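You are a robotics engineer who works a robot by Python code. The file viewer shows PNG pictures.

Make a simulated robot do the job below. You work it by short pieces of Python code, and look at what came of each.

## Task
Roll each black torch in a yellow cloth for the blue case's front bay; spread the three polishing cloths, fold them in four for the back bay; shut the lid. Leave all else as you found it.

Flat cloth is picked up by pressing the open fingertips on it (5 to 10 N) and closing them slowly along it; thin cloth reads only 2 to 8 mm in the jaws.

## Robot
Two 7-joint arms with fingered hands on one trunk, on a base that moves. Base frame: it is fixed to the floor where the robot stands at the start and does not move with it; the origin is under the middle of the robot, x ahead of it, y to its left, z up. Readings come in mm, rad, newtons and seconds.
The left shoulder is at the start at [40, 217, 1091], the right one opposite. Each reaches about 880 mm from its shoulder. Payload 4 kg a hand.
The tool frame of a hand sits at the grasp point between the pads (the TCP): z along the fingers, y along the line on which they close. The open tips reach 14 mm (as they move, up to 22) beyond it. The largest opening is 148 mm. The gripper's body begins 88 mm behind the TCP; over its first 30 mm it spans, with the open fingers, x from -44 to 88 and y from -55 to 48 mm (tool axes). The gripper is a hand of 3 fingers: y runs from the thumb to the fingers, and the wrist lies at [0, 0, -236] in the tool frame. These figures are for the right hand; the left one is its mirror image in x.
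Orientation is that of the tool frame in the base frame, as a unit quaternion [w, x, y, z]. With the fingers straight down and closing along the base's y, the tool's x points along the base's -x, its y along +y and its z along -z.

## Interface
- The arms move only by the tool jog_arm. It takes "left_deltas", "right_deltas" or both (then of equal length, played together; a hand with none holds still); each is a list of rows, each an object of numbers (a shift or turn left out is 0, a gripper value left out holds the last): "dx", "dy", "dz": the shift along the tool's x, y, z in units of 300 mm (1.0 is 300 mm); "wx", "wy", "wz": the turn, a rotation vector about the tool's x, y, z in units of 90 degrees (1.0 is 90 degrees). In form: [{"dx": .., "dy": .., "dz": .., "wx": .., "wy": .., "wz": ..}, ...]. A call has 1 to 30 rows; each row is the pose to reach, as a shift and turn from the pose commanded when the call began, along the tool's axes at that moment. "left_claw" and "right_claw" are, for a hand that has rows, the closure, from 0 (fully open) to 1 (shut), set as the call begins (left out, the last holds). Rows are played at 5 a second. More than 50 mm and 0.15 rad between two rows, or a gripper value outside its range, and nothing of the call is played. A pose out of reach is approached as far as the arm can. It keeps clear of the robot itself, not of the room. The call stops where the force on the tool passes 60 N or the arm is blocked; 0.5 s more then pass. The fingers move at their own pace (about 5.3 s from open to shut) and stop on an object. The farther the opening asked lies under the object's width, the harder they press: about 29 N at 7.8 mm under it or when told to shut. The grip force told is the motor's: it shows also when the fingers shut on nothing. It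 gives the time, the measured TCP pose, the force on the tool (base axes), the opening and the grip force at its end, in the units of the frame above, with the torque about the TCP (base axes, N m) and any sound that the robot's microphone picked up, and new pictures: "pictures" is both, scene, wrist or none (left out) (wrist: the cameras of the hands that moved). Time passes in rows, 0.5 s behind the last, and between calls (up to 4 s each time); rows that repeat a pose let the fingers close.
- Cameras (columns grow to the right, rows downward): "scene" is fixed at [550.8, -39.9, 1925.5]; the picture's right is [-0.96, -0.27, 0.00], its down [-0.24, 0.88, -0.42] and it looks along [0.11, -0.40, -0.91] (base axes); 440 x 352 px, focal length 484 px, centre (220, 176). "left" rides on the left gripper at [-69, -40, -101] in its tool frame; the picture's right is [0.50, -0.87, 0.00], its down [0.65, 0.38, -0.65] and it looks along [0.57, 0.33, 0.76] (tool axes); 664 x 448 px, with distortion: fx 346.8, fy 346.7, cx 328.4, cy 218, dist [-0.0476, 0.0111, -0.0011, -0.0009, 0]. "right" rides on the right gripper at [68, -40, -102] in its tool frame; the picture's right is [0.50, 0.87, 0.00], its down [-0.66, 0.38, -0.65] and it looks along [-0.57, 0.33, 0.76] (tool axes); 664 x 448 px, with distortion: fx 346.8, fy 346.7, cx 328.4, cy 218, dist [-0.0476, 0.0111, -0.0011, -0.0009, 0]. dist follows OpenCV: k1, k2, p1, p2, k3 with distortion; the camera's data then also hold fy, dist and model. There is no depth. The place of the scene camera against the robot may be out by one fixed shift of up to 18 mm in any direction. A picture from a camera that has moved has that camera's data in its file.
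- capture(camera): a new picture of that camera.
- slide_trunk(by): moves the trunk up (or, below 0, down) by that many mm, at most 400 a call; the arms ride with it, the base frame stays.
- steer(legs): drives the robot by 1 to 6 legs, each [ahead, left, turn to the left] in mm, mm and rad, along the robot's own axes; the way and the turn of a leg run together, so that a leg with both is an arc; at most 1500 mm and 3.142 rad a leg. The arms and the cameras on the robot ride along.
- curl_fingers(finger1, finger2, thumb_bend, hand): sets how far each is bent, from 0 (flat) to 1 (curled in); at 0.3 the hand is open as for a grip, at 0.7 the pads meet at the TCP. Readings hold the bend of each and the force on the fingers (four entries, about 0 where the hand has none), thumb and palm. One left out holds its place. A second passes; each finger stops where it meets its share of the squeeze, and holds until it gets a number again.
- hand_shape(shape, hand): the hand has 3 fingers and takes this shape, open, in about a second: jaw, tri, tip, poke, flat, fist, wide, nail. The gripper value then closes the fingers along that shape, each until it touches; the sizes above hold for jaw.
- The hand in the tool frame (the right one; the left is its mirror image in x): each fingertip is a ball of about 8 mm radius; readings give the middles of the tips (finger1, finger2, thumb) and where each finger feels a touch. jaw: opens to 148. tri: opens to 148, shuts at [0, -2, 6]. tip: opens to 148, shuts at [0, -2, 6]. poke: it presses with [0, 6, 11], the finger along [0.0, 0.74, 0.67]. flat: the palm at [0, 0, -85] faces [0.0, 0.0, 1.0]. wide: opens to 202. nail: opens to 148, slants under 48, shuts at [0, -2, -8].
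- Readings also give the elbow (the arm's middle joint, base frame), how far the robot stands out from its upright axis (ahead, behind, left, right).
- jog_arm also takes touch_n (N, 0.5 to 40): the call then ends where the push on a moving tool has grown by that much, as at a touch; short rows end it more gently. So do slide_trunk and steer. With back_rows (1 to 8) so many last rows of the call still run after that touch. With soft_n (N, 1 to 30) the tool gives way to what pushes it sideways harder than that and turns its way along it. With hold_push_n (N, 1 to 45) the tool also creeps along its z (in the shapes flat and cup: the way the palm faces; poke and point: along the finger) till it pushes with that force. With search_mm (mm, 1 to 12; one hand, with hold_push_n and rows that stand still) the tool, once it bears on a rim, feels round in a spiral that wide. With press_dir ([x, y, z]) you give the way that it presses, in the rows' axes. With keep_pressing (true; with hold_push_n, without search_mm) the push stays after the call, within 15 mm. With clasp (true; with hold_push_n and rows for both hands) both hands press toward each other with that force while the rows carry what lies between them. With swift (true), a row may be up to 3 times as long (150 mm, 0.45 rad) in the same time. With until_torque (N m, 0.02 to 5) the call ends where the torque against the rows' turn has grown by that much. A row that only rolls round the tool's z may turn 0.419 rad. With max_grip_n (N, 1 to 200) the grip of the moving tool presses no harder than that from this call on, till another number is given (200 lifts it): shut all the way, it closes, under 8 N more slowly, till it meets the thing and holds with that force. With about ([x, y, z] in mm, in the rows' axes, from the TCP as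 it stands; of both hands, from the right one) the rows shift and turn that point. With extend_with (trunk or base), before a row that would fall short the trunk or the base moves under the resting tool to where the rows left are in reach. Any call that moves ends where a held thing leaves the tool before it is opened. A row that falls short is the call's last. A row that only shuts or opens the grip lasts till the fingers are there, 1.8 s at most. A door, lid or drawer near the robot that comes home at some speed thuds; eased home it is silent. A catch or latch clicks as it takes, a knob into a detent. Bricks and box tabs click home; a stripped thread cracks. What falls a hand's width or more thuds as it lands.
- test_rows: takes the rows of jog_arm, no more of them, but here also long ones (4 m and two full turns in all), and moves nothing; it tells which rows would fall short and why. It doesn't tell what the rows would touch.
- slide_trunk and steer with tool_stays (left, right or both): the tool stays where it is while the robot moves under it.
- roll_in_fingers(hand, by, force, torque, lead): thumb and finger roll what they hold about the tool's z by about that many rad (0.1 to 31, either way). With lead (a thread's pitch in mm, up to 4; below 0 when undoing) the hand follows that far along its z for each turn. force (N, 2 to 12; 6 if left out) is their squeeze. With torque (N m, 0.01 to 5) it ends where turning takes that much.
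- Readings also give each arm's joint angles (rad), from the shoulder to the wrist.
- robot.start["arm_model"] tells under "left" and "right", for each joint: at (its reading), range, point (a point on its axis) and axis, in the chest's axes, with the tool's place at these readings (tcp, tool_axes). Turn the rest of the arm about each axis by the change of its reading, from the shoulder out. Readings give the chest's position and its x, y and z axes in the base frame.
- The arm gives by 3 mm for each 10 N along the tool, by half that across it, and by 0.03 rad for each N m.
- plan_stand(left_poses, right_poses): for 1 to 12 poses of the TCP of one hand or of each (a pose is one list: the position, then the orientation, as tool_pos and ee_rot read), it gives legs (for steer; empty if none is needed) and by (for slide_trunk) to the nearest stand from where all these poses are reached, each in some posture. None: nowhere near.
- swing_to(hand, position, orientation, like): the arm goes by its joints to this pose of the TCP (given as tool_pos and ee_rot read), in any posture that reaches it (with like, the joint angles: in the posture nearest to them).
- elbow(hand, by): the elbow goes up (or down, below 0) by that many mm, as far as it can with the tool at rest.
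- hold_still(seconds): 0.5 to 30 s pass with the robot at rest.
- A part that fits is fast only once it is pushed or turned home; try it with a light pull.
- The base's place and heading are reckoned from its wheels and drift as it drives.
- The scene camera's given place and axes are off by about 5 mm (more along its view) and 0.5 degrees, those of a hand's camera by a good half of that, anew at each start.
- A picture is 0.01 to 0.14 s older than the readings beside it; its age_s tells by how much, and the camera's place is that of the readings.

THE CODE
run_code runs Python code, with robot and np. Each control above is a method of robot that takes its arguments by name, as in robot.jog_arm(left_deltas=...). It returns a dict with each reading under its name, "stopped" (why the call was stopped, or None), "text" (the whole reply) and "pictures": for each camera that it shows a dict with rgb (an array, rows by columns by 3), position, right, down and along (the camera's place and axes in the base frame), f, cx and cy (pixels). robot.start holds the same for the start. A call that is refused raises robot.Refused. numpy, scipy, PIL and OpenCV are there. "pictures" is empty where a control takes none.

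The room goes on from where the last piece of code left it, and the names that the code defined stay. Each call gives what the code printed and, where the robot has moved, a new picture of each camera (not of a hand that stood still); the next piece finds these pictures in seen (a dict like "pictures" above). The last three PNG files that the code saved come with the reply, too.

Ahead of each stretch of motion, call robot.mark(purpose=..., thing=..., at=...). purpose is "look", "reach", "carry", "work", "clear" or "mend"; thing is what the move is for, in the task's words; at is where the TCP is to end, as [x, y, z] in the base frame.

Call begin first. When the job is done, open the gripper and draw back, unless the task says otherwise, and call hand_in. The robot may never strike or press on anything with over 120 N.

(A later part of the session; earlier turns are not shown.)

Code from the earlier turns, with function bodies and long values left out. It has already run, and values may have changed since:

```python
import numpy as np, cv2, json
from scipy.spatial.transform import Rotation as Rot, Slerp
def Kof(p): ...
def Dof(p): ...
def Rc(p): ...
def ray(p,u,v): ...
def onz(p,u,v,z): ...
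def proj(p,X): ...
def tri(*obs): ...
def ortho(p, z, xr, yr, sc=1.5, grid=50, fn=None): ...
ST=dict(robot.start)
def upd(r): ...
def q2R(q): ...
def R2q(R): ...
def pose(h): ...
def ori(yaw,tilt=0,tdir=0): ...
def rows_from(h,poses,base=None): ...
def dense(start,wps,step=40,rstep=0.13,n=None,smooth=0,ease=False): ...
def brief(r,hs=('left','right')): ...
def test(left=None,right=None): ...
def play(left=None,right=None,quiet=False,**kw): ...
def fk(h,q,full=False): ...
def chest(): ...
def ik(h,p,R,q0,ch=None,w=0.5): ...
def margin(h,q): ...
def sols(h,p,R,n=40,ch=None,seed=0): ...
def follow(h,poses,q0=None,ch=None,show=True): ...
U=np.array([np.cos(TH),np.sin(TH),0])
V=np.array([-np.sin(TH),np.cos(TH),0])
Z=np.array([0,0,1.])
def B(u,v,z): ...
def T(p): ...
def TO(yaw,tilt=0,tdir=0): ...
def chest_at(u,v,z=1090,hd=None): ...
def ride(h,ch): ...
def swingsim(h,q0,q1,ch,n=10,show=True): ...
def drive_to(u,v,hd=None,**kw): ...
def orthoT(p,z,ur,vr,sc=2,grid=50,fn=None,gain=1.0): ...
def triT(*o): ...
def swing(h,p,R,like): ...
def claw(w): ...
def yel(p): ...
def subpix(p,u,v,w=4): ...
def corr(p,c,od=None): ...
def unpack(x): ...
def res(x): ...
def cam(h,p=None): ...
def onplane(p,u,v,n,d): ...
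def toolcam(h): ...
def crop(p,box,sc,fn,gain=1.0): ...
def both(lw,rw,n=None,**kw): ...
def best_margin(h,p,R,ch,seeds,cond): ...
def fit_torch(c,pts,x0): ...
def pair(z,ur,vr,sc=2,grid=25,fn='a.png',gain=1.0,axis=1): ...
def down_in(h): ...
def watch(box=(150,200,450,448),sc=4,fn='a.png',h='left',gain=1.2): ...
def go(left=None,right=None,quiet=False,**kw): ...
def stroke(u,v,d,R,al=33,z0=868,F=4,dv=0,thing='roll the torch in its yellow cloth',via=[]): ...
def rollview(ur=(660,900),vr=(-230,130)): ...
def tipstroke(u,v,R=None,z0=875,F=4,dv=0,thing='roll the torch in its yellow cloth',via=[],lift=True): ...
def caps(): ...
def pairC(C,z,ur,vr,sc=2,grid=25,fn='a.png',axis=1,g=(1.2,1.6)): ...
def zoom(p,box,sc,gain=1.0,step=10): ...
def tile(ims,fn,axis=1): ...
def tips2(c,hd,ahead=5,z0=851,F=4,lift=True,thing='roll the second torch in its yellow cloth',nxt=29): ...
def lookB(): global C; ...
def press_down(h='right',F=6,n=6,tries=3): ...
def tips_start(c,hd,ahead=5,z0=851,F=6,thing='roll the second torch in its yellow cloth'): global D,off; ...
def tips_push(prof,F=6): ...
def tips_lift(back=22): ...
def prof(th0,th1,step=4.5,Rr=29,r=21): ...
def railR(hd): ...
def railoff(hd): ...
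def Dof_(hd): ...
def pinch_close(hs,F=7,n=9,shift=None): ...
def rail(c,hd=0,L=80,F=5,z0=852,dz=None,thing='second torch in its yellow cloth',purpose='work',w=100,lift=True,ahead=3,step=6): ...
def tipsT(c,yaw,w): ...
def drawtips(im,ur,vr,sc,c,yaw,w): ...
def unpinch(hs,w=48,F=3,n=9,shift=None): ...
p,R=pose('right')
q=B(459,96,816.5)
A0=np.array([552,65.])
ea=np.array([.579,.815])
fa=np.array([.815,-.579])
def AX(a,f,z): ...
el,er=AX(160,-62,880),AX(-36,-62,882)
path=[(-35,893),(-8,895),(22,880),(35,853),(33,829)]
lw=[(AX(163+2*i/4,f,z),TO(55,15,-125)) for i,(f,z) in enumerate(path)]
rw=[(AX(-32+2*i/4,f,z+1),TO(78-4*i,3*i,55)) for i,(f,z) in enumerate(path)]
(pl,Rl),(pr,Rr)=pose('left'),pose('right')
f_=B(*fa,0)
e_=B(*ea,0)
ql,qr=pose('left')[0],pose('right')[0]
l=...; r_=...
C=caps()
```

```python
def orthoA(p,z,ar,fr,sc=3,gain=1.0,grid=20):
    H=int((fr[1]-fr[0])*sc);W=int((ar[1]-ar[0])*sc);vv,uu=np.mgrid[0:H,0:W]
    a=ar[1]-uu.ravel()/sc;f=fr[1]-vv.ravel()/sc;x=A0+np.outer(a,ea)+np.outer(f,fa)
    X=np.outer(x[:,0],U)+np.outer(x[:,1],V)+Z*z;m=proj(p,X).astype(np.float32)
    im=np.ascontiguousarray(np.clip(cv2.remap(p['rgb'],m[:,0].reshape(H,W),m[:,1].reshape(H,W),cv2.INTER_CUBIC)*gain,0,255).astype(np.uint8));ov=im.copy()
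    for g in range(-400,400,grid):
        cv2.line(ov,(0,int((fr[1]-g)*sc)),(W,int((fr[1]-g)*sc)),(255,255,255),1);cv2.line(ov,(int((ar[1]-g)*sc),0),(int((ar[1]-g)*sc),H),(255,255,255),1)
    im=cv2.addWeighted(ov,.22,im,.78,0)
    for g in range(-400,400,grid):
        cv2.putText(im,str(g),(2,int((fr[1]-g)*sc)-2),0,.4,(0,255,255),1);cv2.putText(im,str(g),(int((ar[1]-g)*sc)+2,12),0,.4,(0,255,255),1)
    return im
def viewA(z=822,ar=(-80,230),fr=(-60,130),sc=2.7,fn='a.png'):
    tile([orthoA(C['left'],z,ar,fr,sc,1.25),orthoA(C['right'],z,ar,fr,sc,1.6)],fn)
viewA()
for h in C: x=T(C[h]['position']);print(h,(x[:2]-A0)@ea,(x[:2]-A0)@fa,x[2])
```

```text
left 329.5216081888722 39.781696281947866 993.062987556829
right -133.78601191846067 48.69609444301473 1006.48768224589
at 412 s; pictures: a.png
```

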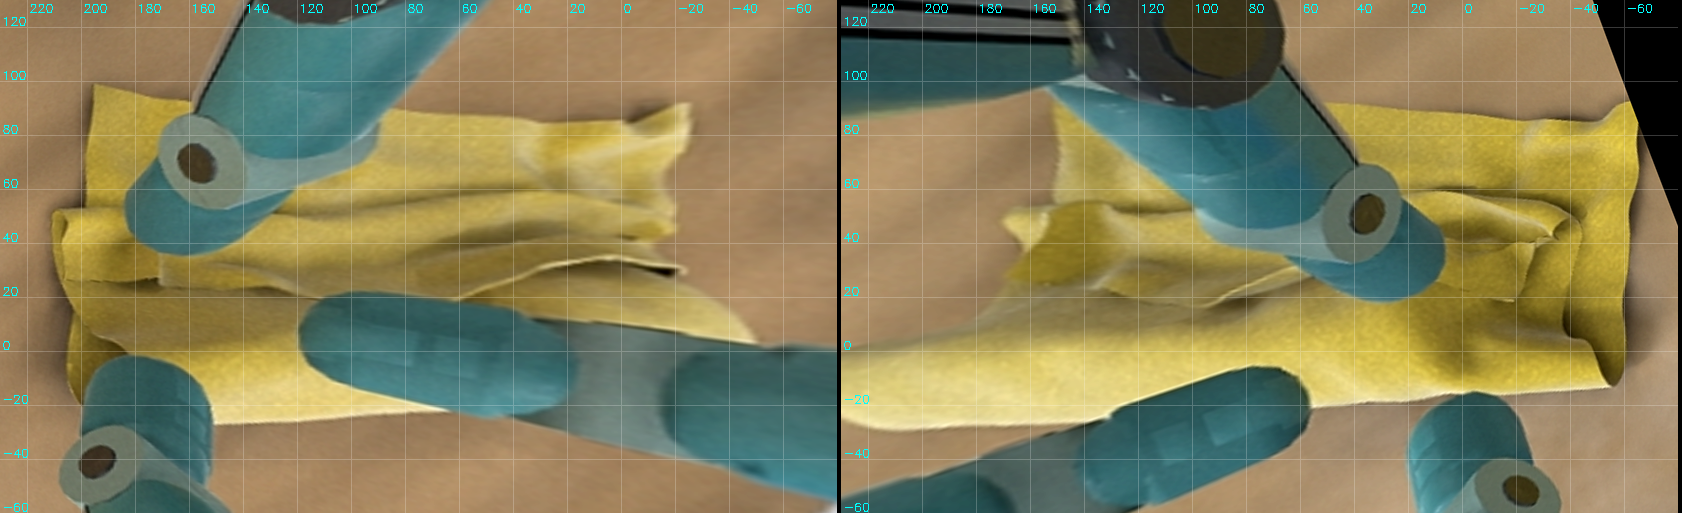

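```python
hd=-29;D=Dof_(hd);Rt=Rot.from_rotvec(D*np.radians(-5))*TO(90+hd,28,hd);off=-Rt.apply([0,29,6.])
tip=AX(70,0.5,851)+D*4
robot.mark(purpose='work',thing='roll the second torch in its yellow cloth',at=(tip+off-D*55).tolist())
l,r_=both([(AX(290,20,915),TO(80,14,-125))],[(tip+off+Z*35,Rt),(tip+off+Z*12,Rt),(tip+off,Rt)],step=20,smooth=1)
go(l,r_,right_claw=claw(100),left_claw=claw(60),quiet=True)
press_down(F=4)
print('touch',T(pose('right')[0]-off),ST['right_ft_force'],ST['right_finger forces'],ST['right_gripper_width'])
C=caps();tile([zoom(C['left'],(130,40,530,400),2.1,1.3,40),zoom(C['right'],(130,0,664,448),1.7,1.6,40)],'b.png')
```

```text
touch [596.2 121.2 852.5] [-0.4, -1.0, 4.2] [2.5, 1.7, 0.0, 0.1, 0.0, 0.1] 100.6
at 416 s; pictures: scene, right, left, b.png
```

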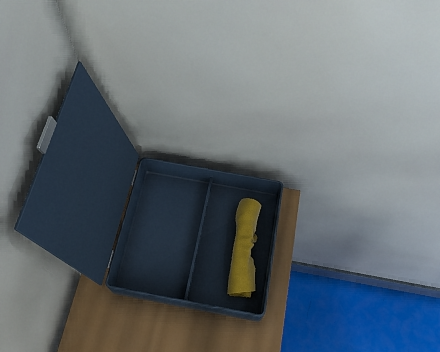

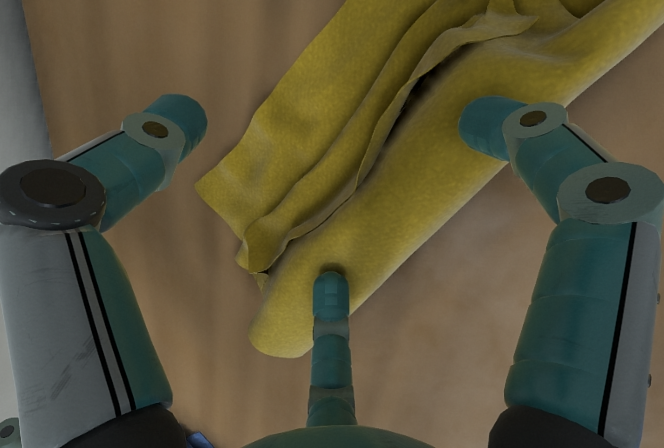

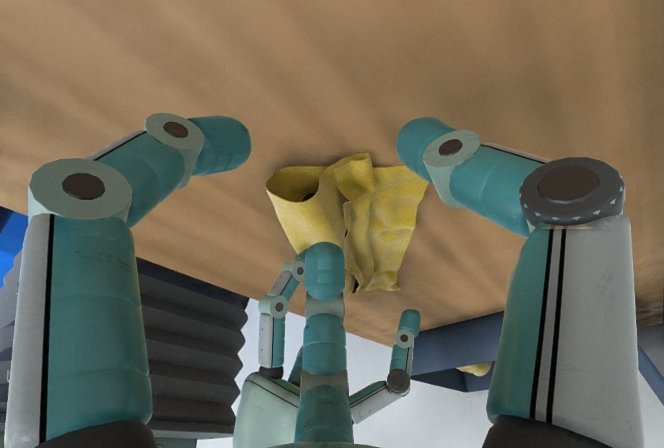

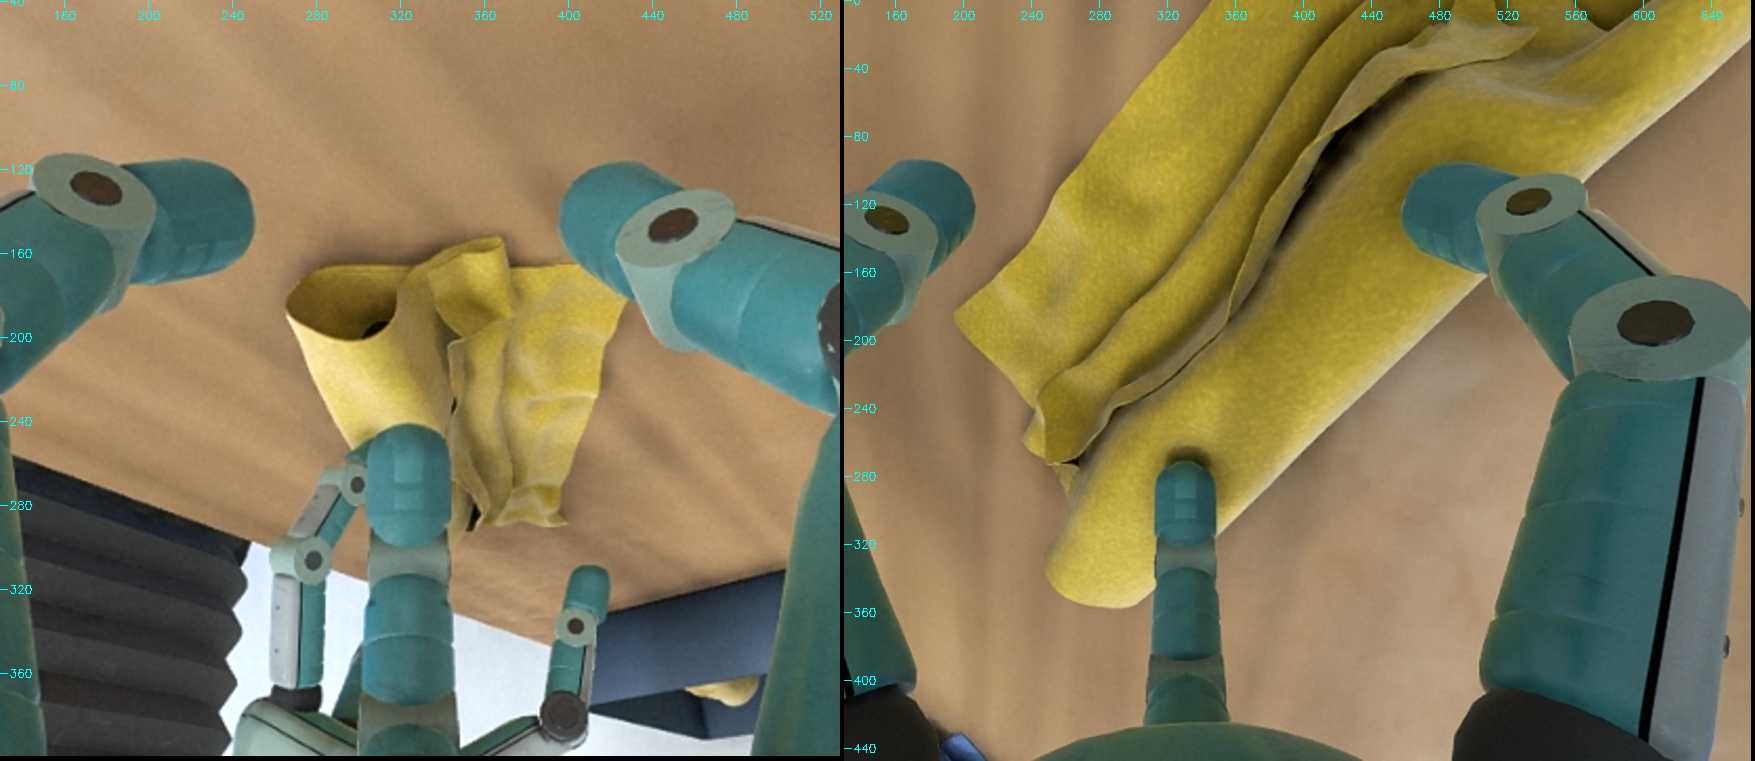

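```python
p,R=pose('right')
r=go(right=[(p-D*du-Z*dz,R) for du,dz in prof(-6,48,step=5)],hold_push_n=4,press_dir=down_in('right'),quiet=True)
print('end',T(pose('right')[0]-off),ST['right_ft_force'],ST['right_finger forces'],r['stopped'])
C=caps();tile([zoom(C['left'],(130,100,480,360),2.4,1.3,40),zoom(C['right'],(130,0,664,448),1.7,1.6,40)],'b.png');viewA(fr=(-80,120))
```

```text
end [550.8 146.8 832. ] [0.3, -1.1, -0.4] [0.1, 0.0, 0.1, 0.0, 0.1, 0.0] None
at 418 s; pictures: scene, right, b.png, a.png
```

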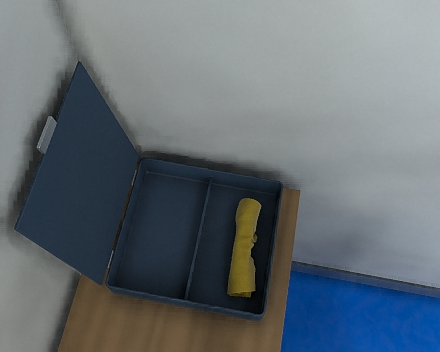

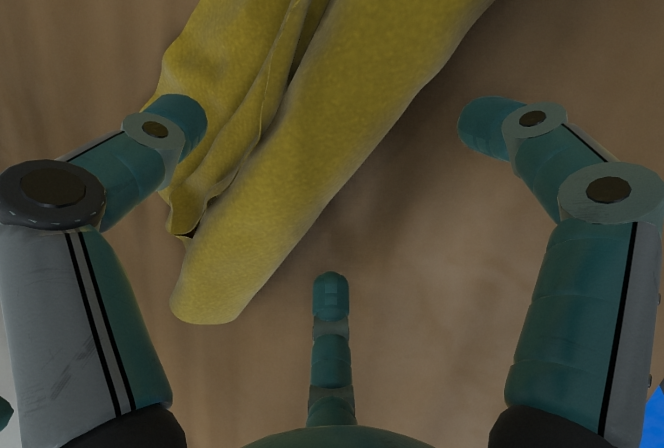

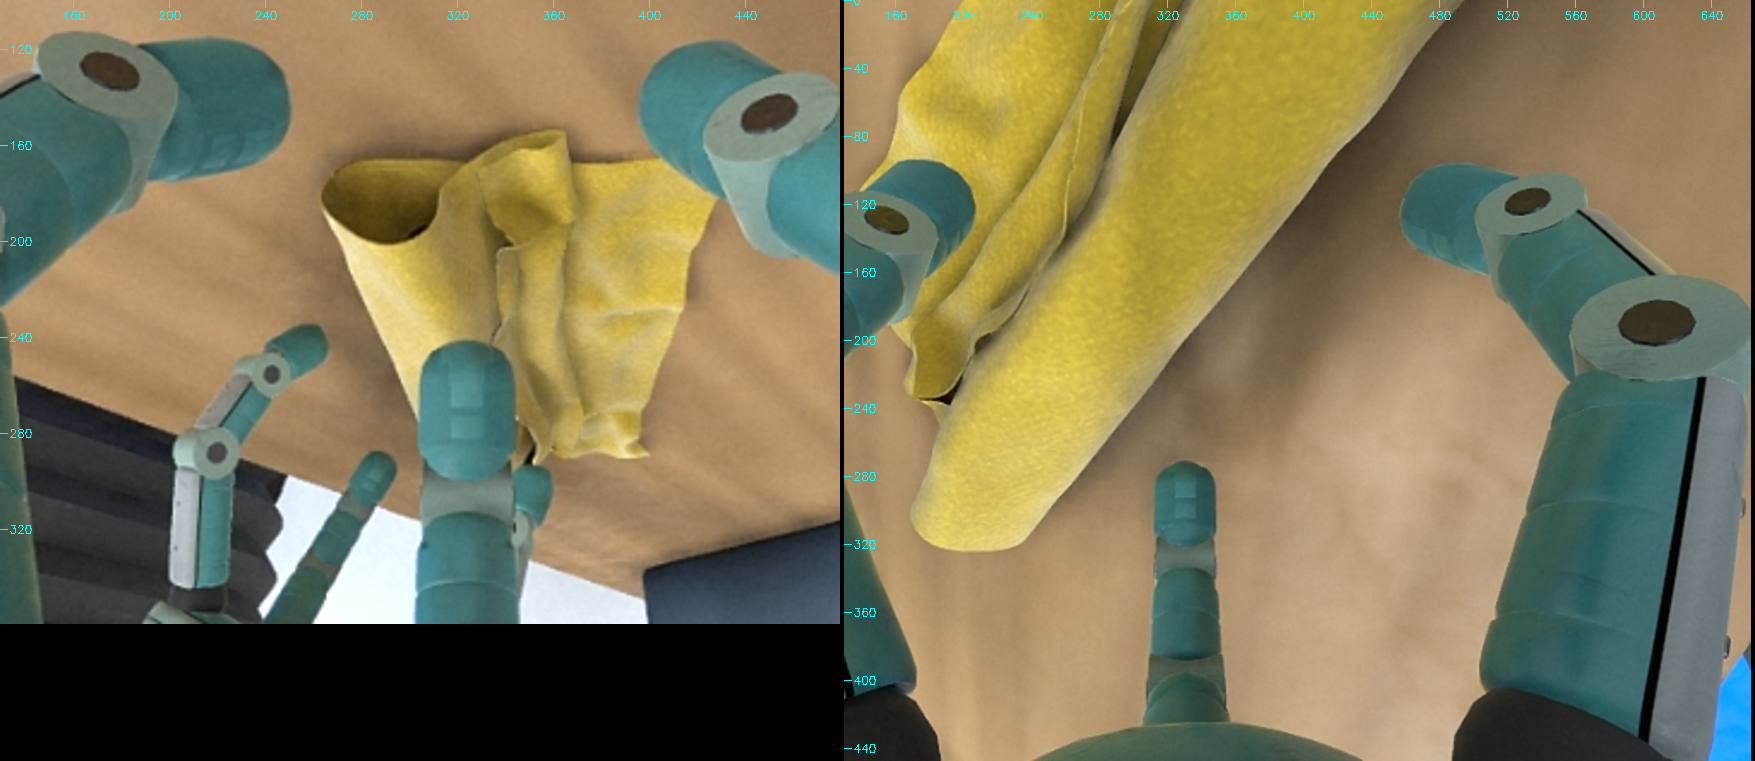

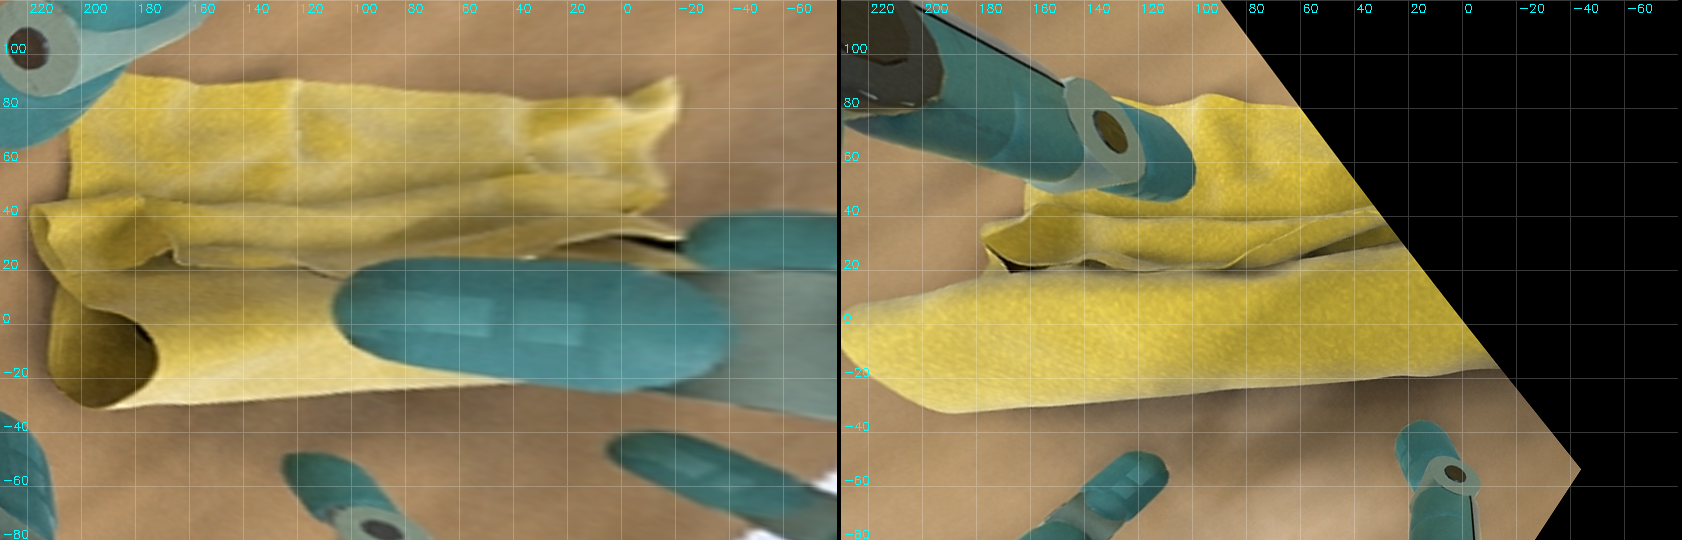

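```python
RL=-3.5
def railR(hd): return Rot.from_rotvec(Dof_(hd)*np.radians(RL))*TO(90+hd,66,hd)
p,R=pose('right')
robot.mark(purpose='work',thing='roll the second torch in its yellow cloth',at=(AX(70,80,838)+railoff(-31)).tolist())
go(right=dense((p,R),[(AX(70,-40,862)+off,R),(AX(70,-15,872)+railoff(-31),railR(-31))],step=22,smooth=1),quiet=True)
c=T(AX(70,1,0))[:2]
rail(c,-31,L=85,F=5.5,dz=13,z0=853,ahead=0)
C=caps();tile([zoom(C['left'],(130,100,480,360),2.4,1.3,40),zoom(C['right'],(130,0,664,448),1.7,1.6,40)],'b.png');viewA(fr=(-40,160))
```

```text
touch tip [592.7 121.5 848.3] [-1.5, -1.1, 4.5] [3.8, 0.0, 0.0, 0.1, 0.1, 0.1] 100.1
end tip [666.5  77.3 848.7] [0.8, -0.9, 1.2] None
at 429 s; pictures: scene, right, b.png, a.png
```

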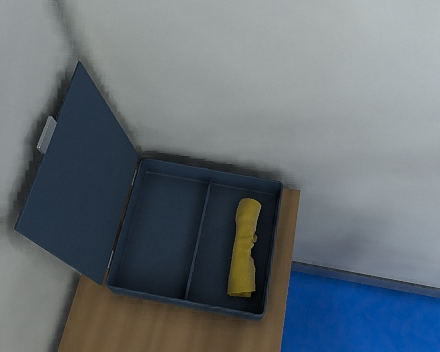

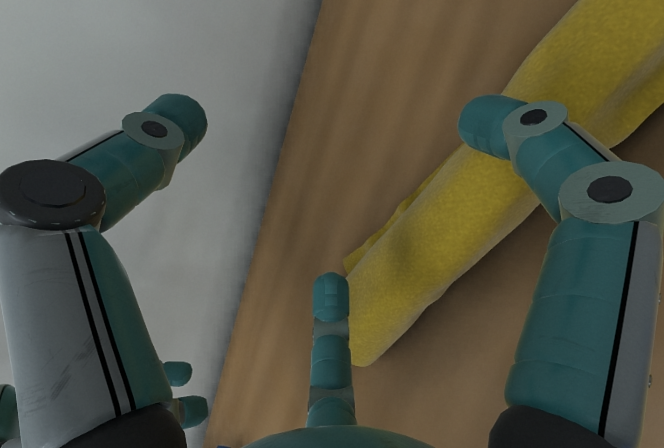

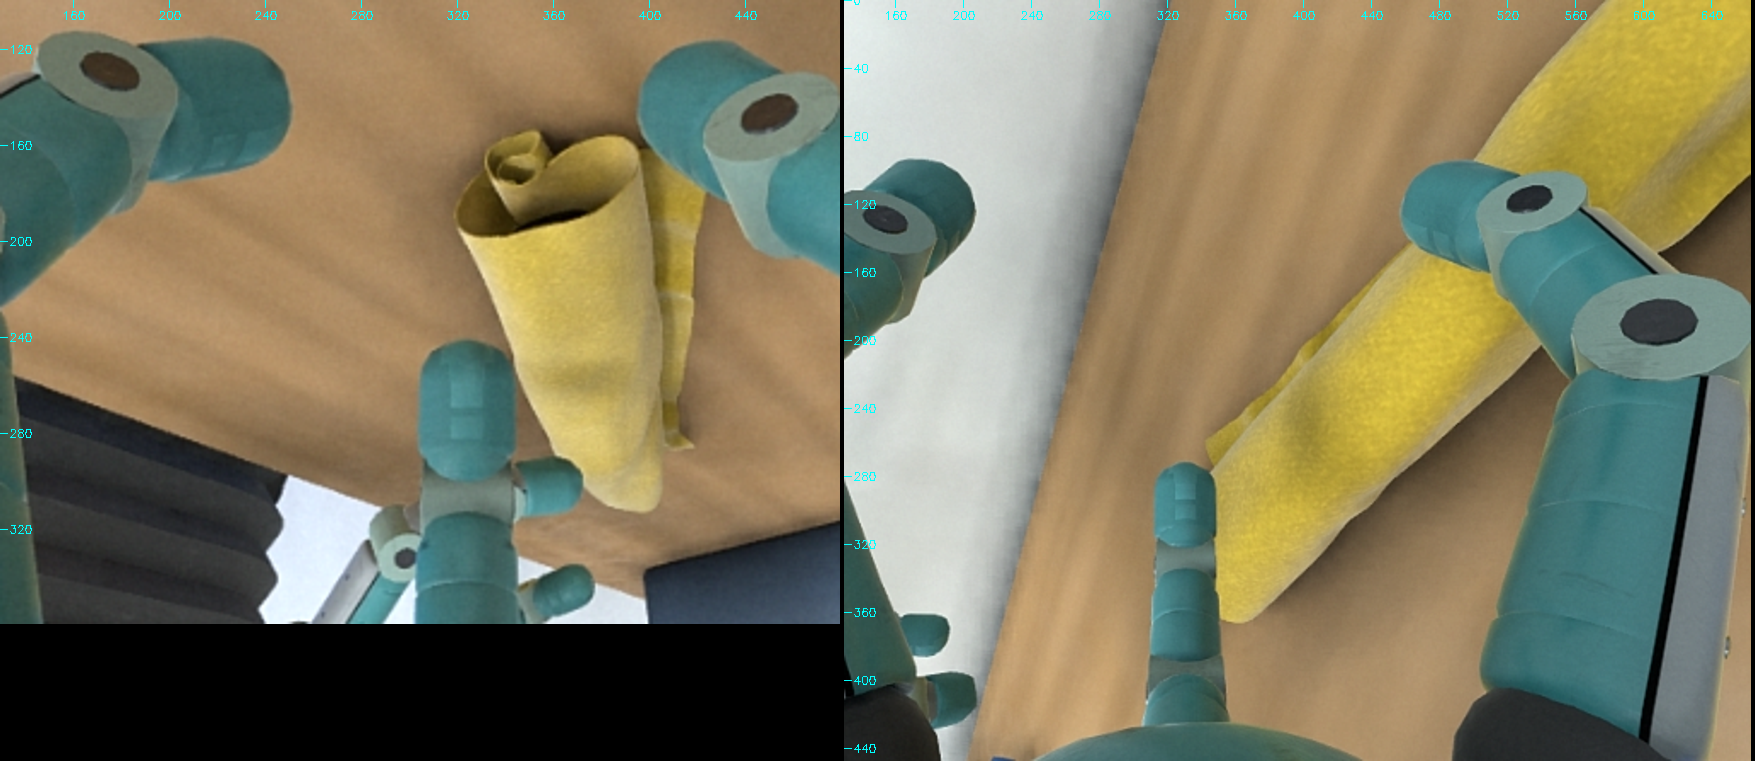

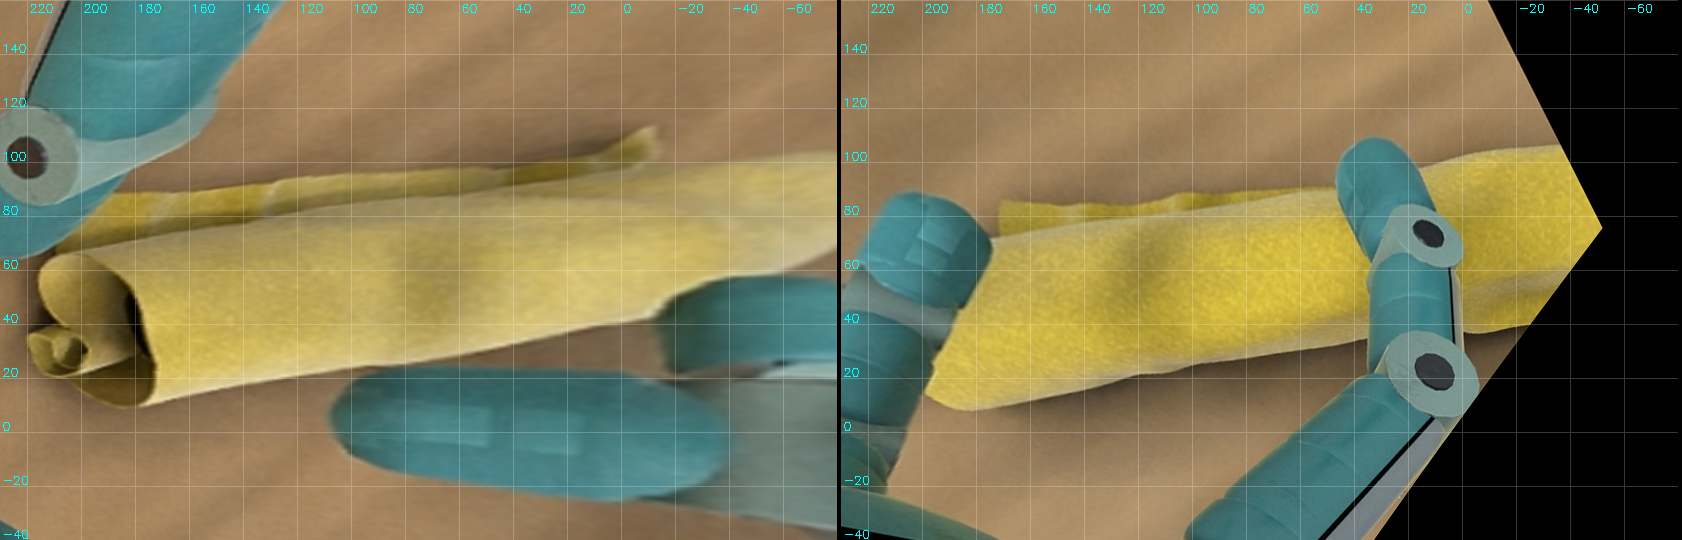

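```python
c=T(AX(70,60,0))[:2]
rail(c,-30,L=62,F=5.5,dz=9,z0=858,ahead=0)
C=caps();tile([zoom(C['left'],(200,100,520,360),2.6,1.3,40),zoom(C['right'],(130,0,664,448),1.7,1.6,40)],'b.png');viewA(fr=(0,200))
```

```text
touch tip [642.1  87.1 848.6] [0.4, -1.2, 4.1] [0.0, 0.4, 0.1, 0.0, 0.0, 0.0] 99.6
end tip [696.4  56.6 845.4] [0.8, -1.0, 2.5] None
at 436 s; pictures: scene, right, b.png, a.png
```

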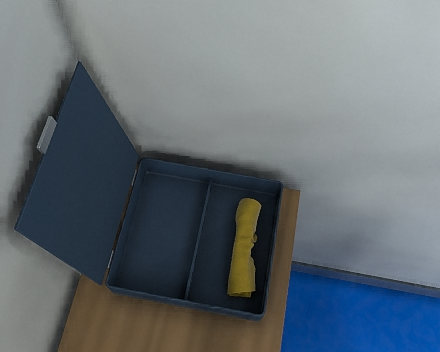

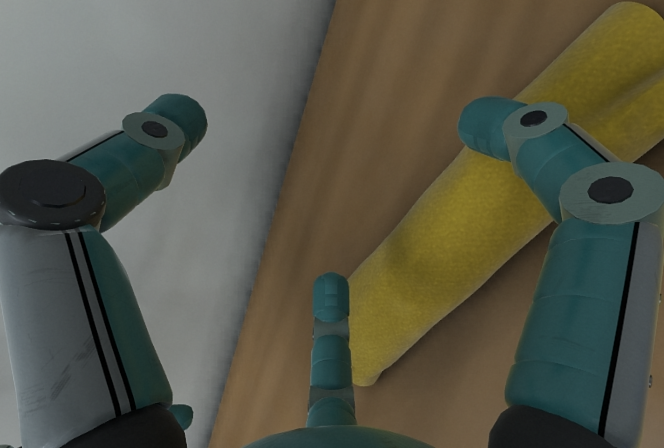

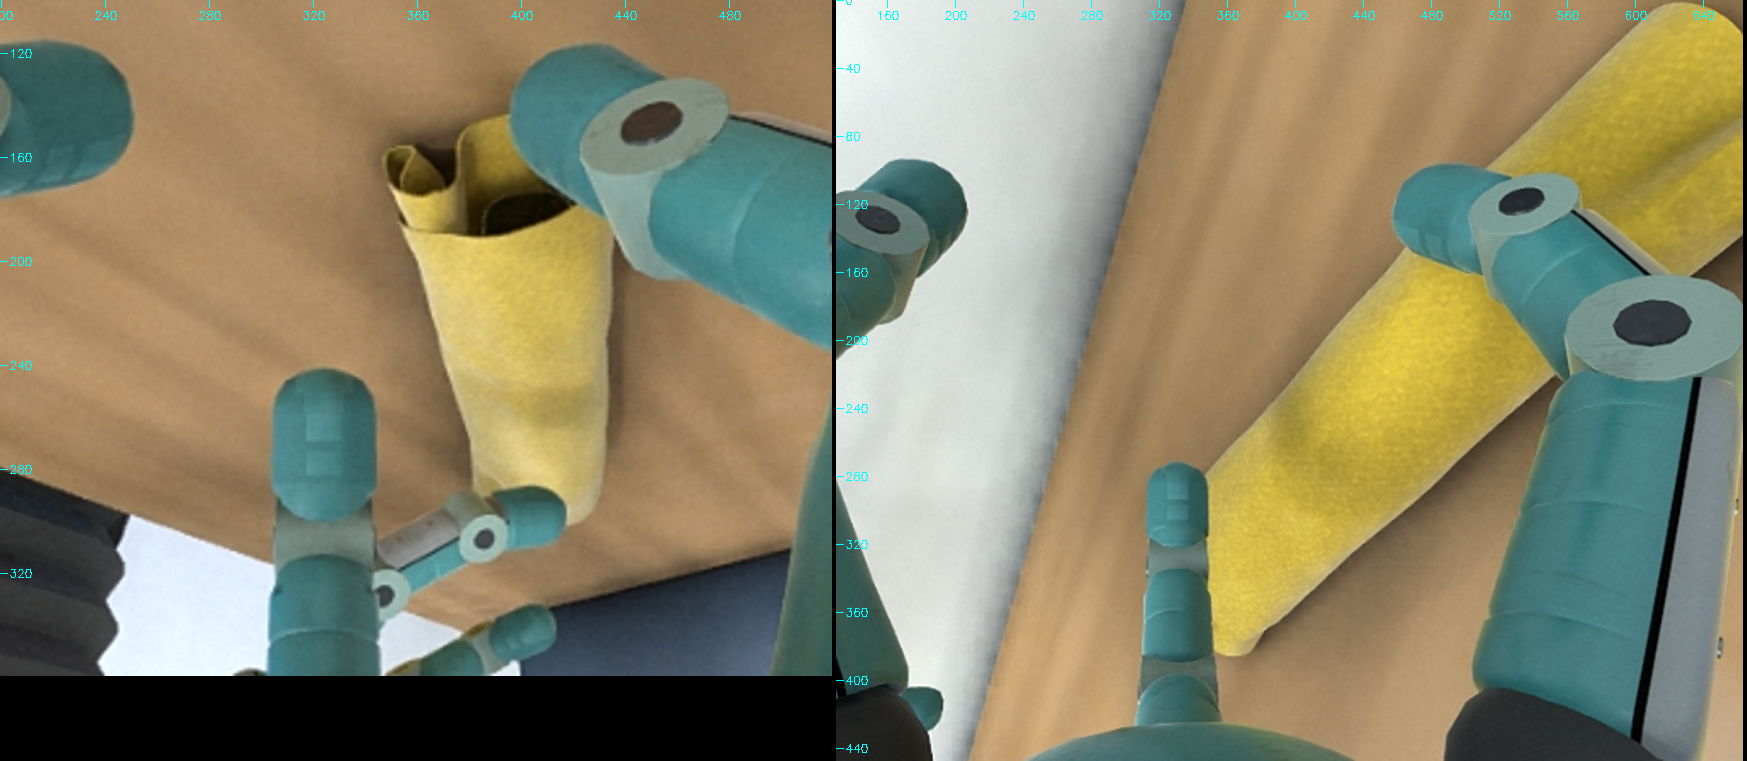

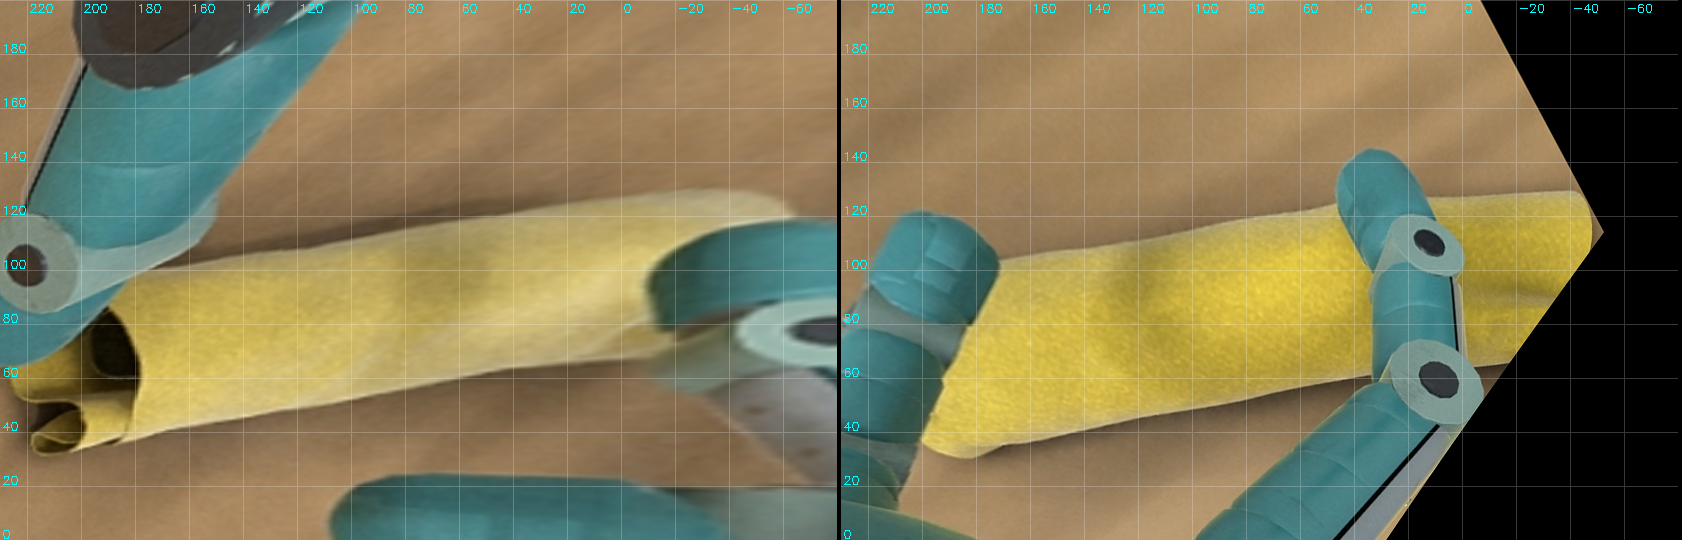

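```python
crop(C['left'],(335,130,445,215),12,'a.png',1.4)
x=T(onz(C['left'],400,175,804));print((x[:2]-A0)@ea,(x[:2]-A0)@fa)
x=T(onz(C['left'],385,191,842));print((x[:2]-A0)@ea,(x[:2]-A0)@fa)
x=T(onz(C['left'],390,144,803));print((x[:2]-A0)@ea,(x[:2]-A0)@fa)
```

```text
174.78654973685184 74.82492732404717
202.51851481944448 56.25697917204413
208.81357211518372 64.3398249556894
at 436 s; pictures: a.png
```

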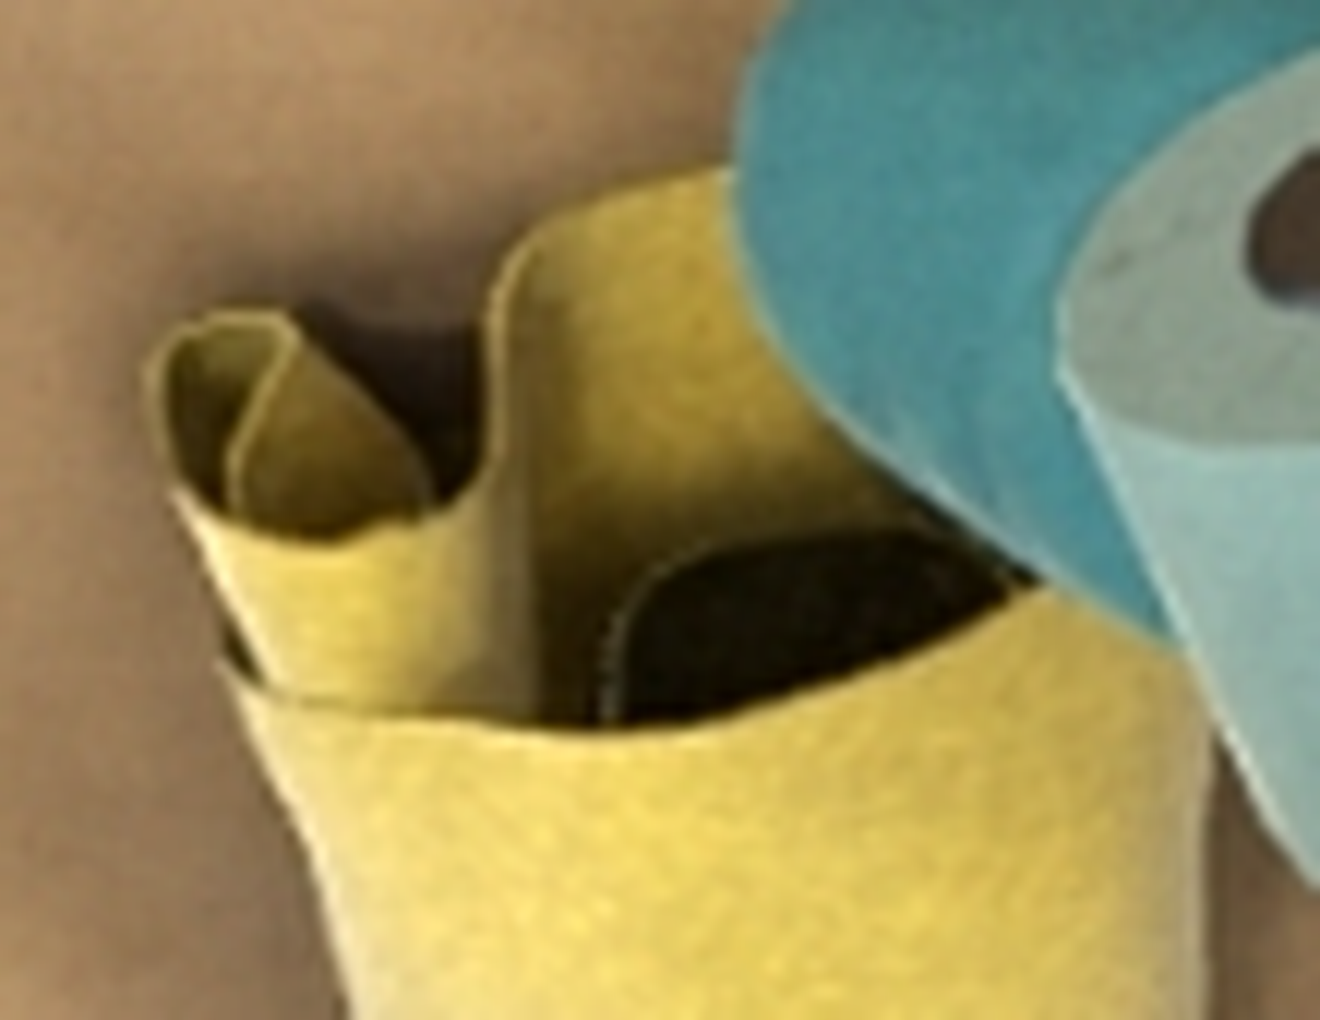

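```python
hd=-27.5;D=Dof_(hd);Rg=TO(90+hd,15,hd);c=AX(85,85.5,0);tg=c-D*15+Z*828
robot.mark(purpose='reach',thing='second torch in its yellow cloth',at=tg.tolist())
go(right=dense(pose('right'),[(tg+Z*62-D*4,TO(90+hd,25,hd)),(tg+Z*35,Rg),(tg,Rg)],step=20,smooth=1),right_claw=claw(106))
C=caps();tile([zoom(C['left'],(200,100,520,360),2.6,1.3,40),zoom(C['right'],(60,0,664,448),1.5,1.6,40)],'b.png')
```

```text
t 438.8 stopped None
right pos [647.4 146.7 827.7] z [0.24, -0.1, -0.97] y [-0.89, 0.37, -0.26] F [0.0, -0.8, -0.2] w 103.0 gf 0.0 ff [0.1, 0.0, 0.0, 0.0, 0.0, 0.0] q [1.539, 0.319, -1.635, 1.789, 1.916, -1.957, -0.548] elb [552.0, -107.0, 1078.0]
  > right joints allow a turn about the tool's z of: [4.014, -2.793]
at 439 s; pictures: scene, right, b.png
```

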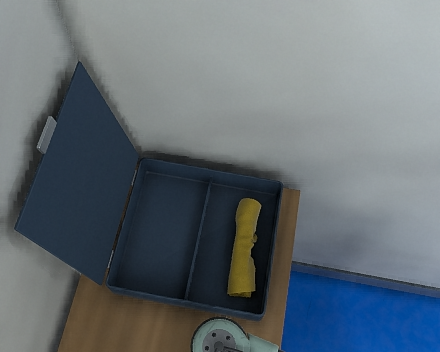

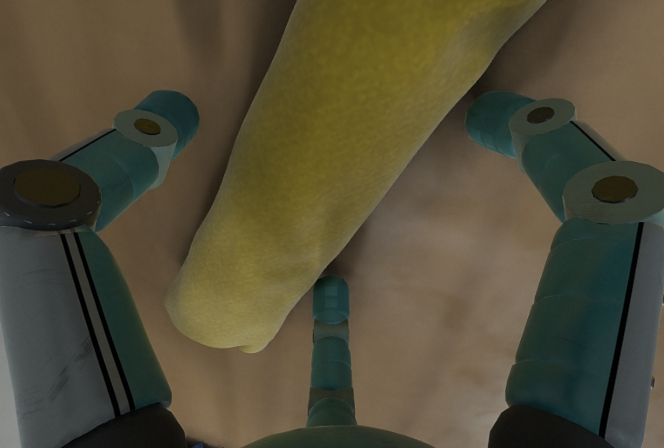

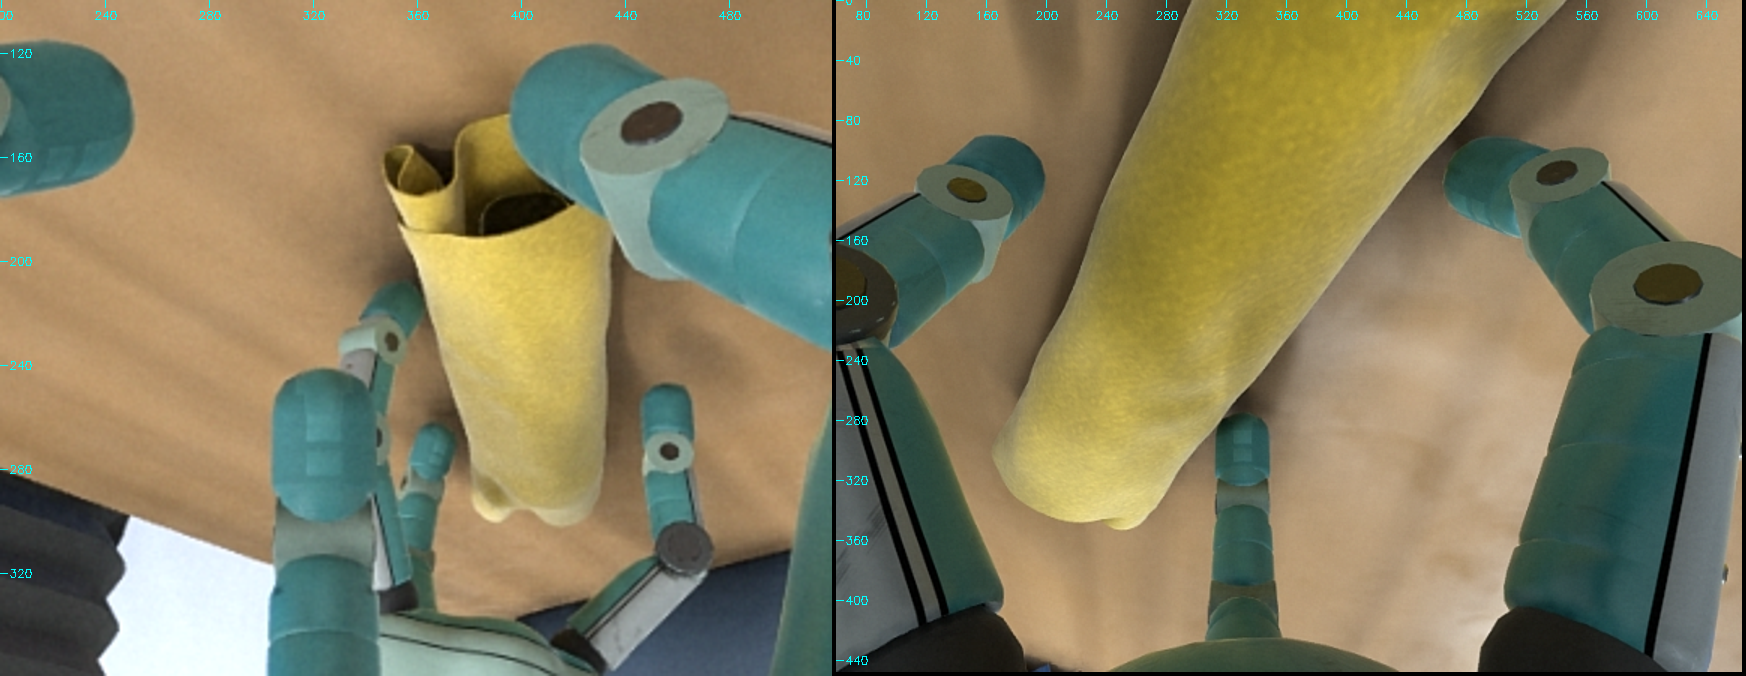

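```python
r=upd(robot.curl_fingers(hand='right',finger1=.56,finger2=.56,thumb_bend=.68));brief(r,['right']);print([l for l in r['text'].split('\n') if 'right_fingertips' in l or 'right_bend' in l])
if ST['right_gripper_force']<4:
    r=upd(robot.curl_fingers(hand='right',finger1=.58,finger2=.58,thumb_bend=.7));brief(r,['right']);print([l for l in r['text'].split('\n') if 'right_fingertips' in l or 'right_bend' in l])
C=caps();tile([zoom(C['left'],(200,100,520,360),2.6,1.3,40),zoom(C['right'],(60,0,664,448),1.5,1.6,40)],'b.png')
```

```text
t 440.2 stopped None
right pos [647.5 146.7 828.2] z [0.24, -0.1, -0.97] y [-0.89, 0.37, -0.26] F [0.5, -0.8, 0.7] w 43.4 gf 0.3 ff [0.0, 0.0, 0.0, 0.1, 0.1, 0.0] q [1.539, 0.319, -1.635, 1.791, 1.916, -1.957, -0.546] elb [552.0, -107.0, 1079.0]
['right_bend: [0.55, 0.56, 0.61]', 'right_fingertips: [[30.1, 19.2, 5.8], [-29.8, 18.0, 6.3], [-0.4, -30.7, 9.0]]']
t 441.2 stopped None
right pos [647.7 146.7 829.3] z [0.24, -0.1, -0.97] y [-0.89, 0.37, -0.26] F [0.7, -1.0, 1.9] w 41.3 gf 0.2 ff [0.1, 0.0, 0.0, 0.1, 0.2, 0.1] q [1.543, 0.319, -1.634, 1.791, 1.918, -1.958, -0.546] elb [552.0, -107.0, 1079.0]
['right_bend: [0.55, 0.55, 0.65]', 'right_fingertips: [[29.6, 20.7, 5.5], [-28.8, 21.9, 5.9], [0.0, -27.6, 10.6]]']
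at 441 s; pictures: scene, right, b.png
```

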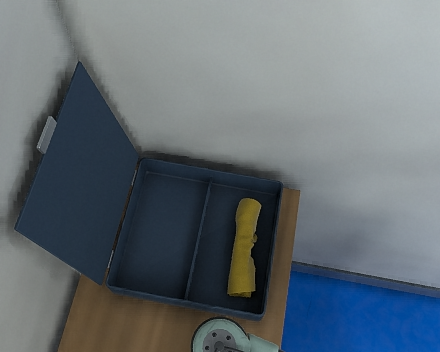

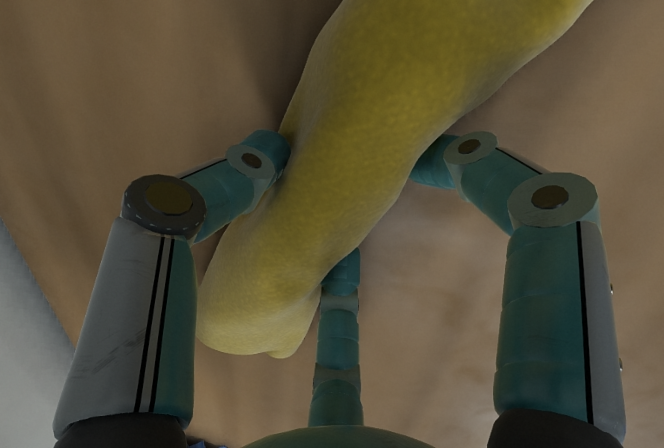

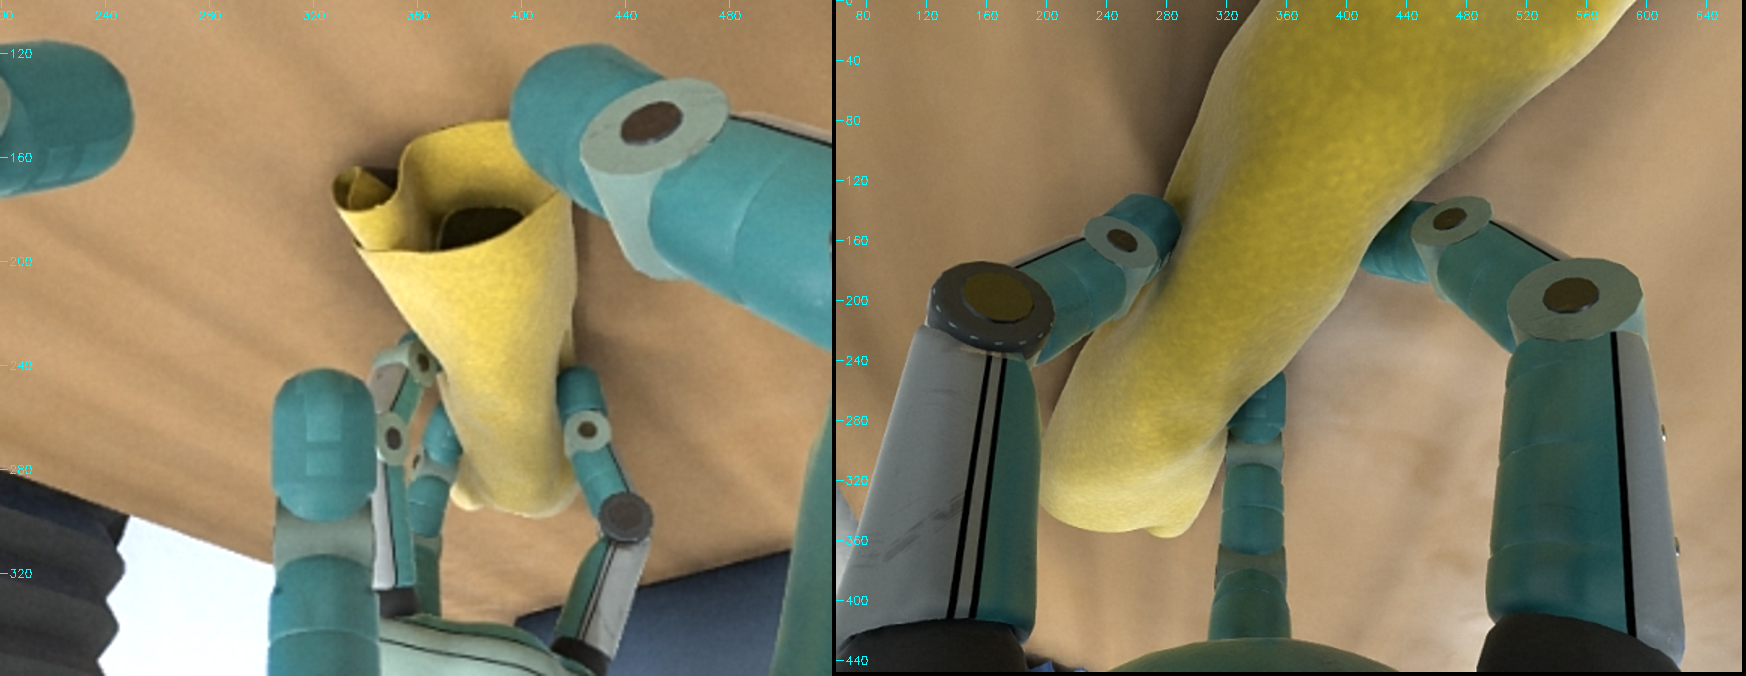

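```python
p,R=pose('right');e=p+Z*75
robot.mark(purpose='carry',thing='second torch in its yellow cloth',at=B(597,-409,830).tolist())
go(right=dense((p,R),[(p+Z*12,R),(e,R)],step=12))
C=caps();tile([zoom(C['left'],(200,100,560,420),2.3,1.3,40),zoom(C['right'],(60,0,664,448),1.5,1.6,40)],'b.png')
```

```text
t 443.3 stopped None
right pos [647.6 146.8 903. ] z [0.24, -0.1, -0.97] y [-0.89, 0.37, -0.26] F [0.1, -0.4, -1.6] w 40.8 gf 0.5 ff [0.1, 0.0, 0.0, 0.0, 0.2, 0.0] q [1.693, 0.319, -1.604, 1.787, 2.108, -2.019, -0.534] elb [550.0, -108.0, 1136.0]
  > right joints allow a turn about the tool's z of: [4.189, -2.967]
at 443 s; pictures: scene, right, b.png
```

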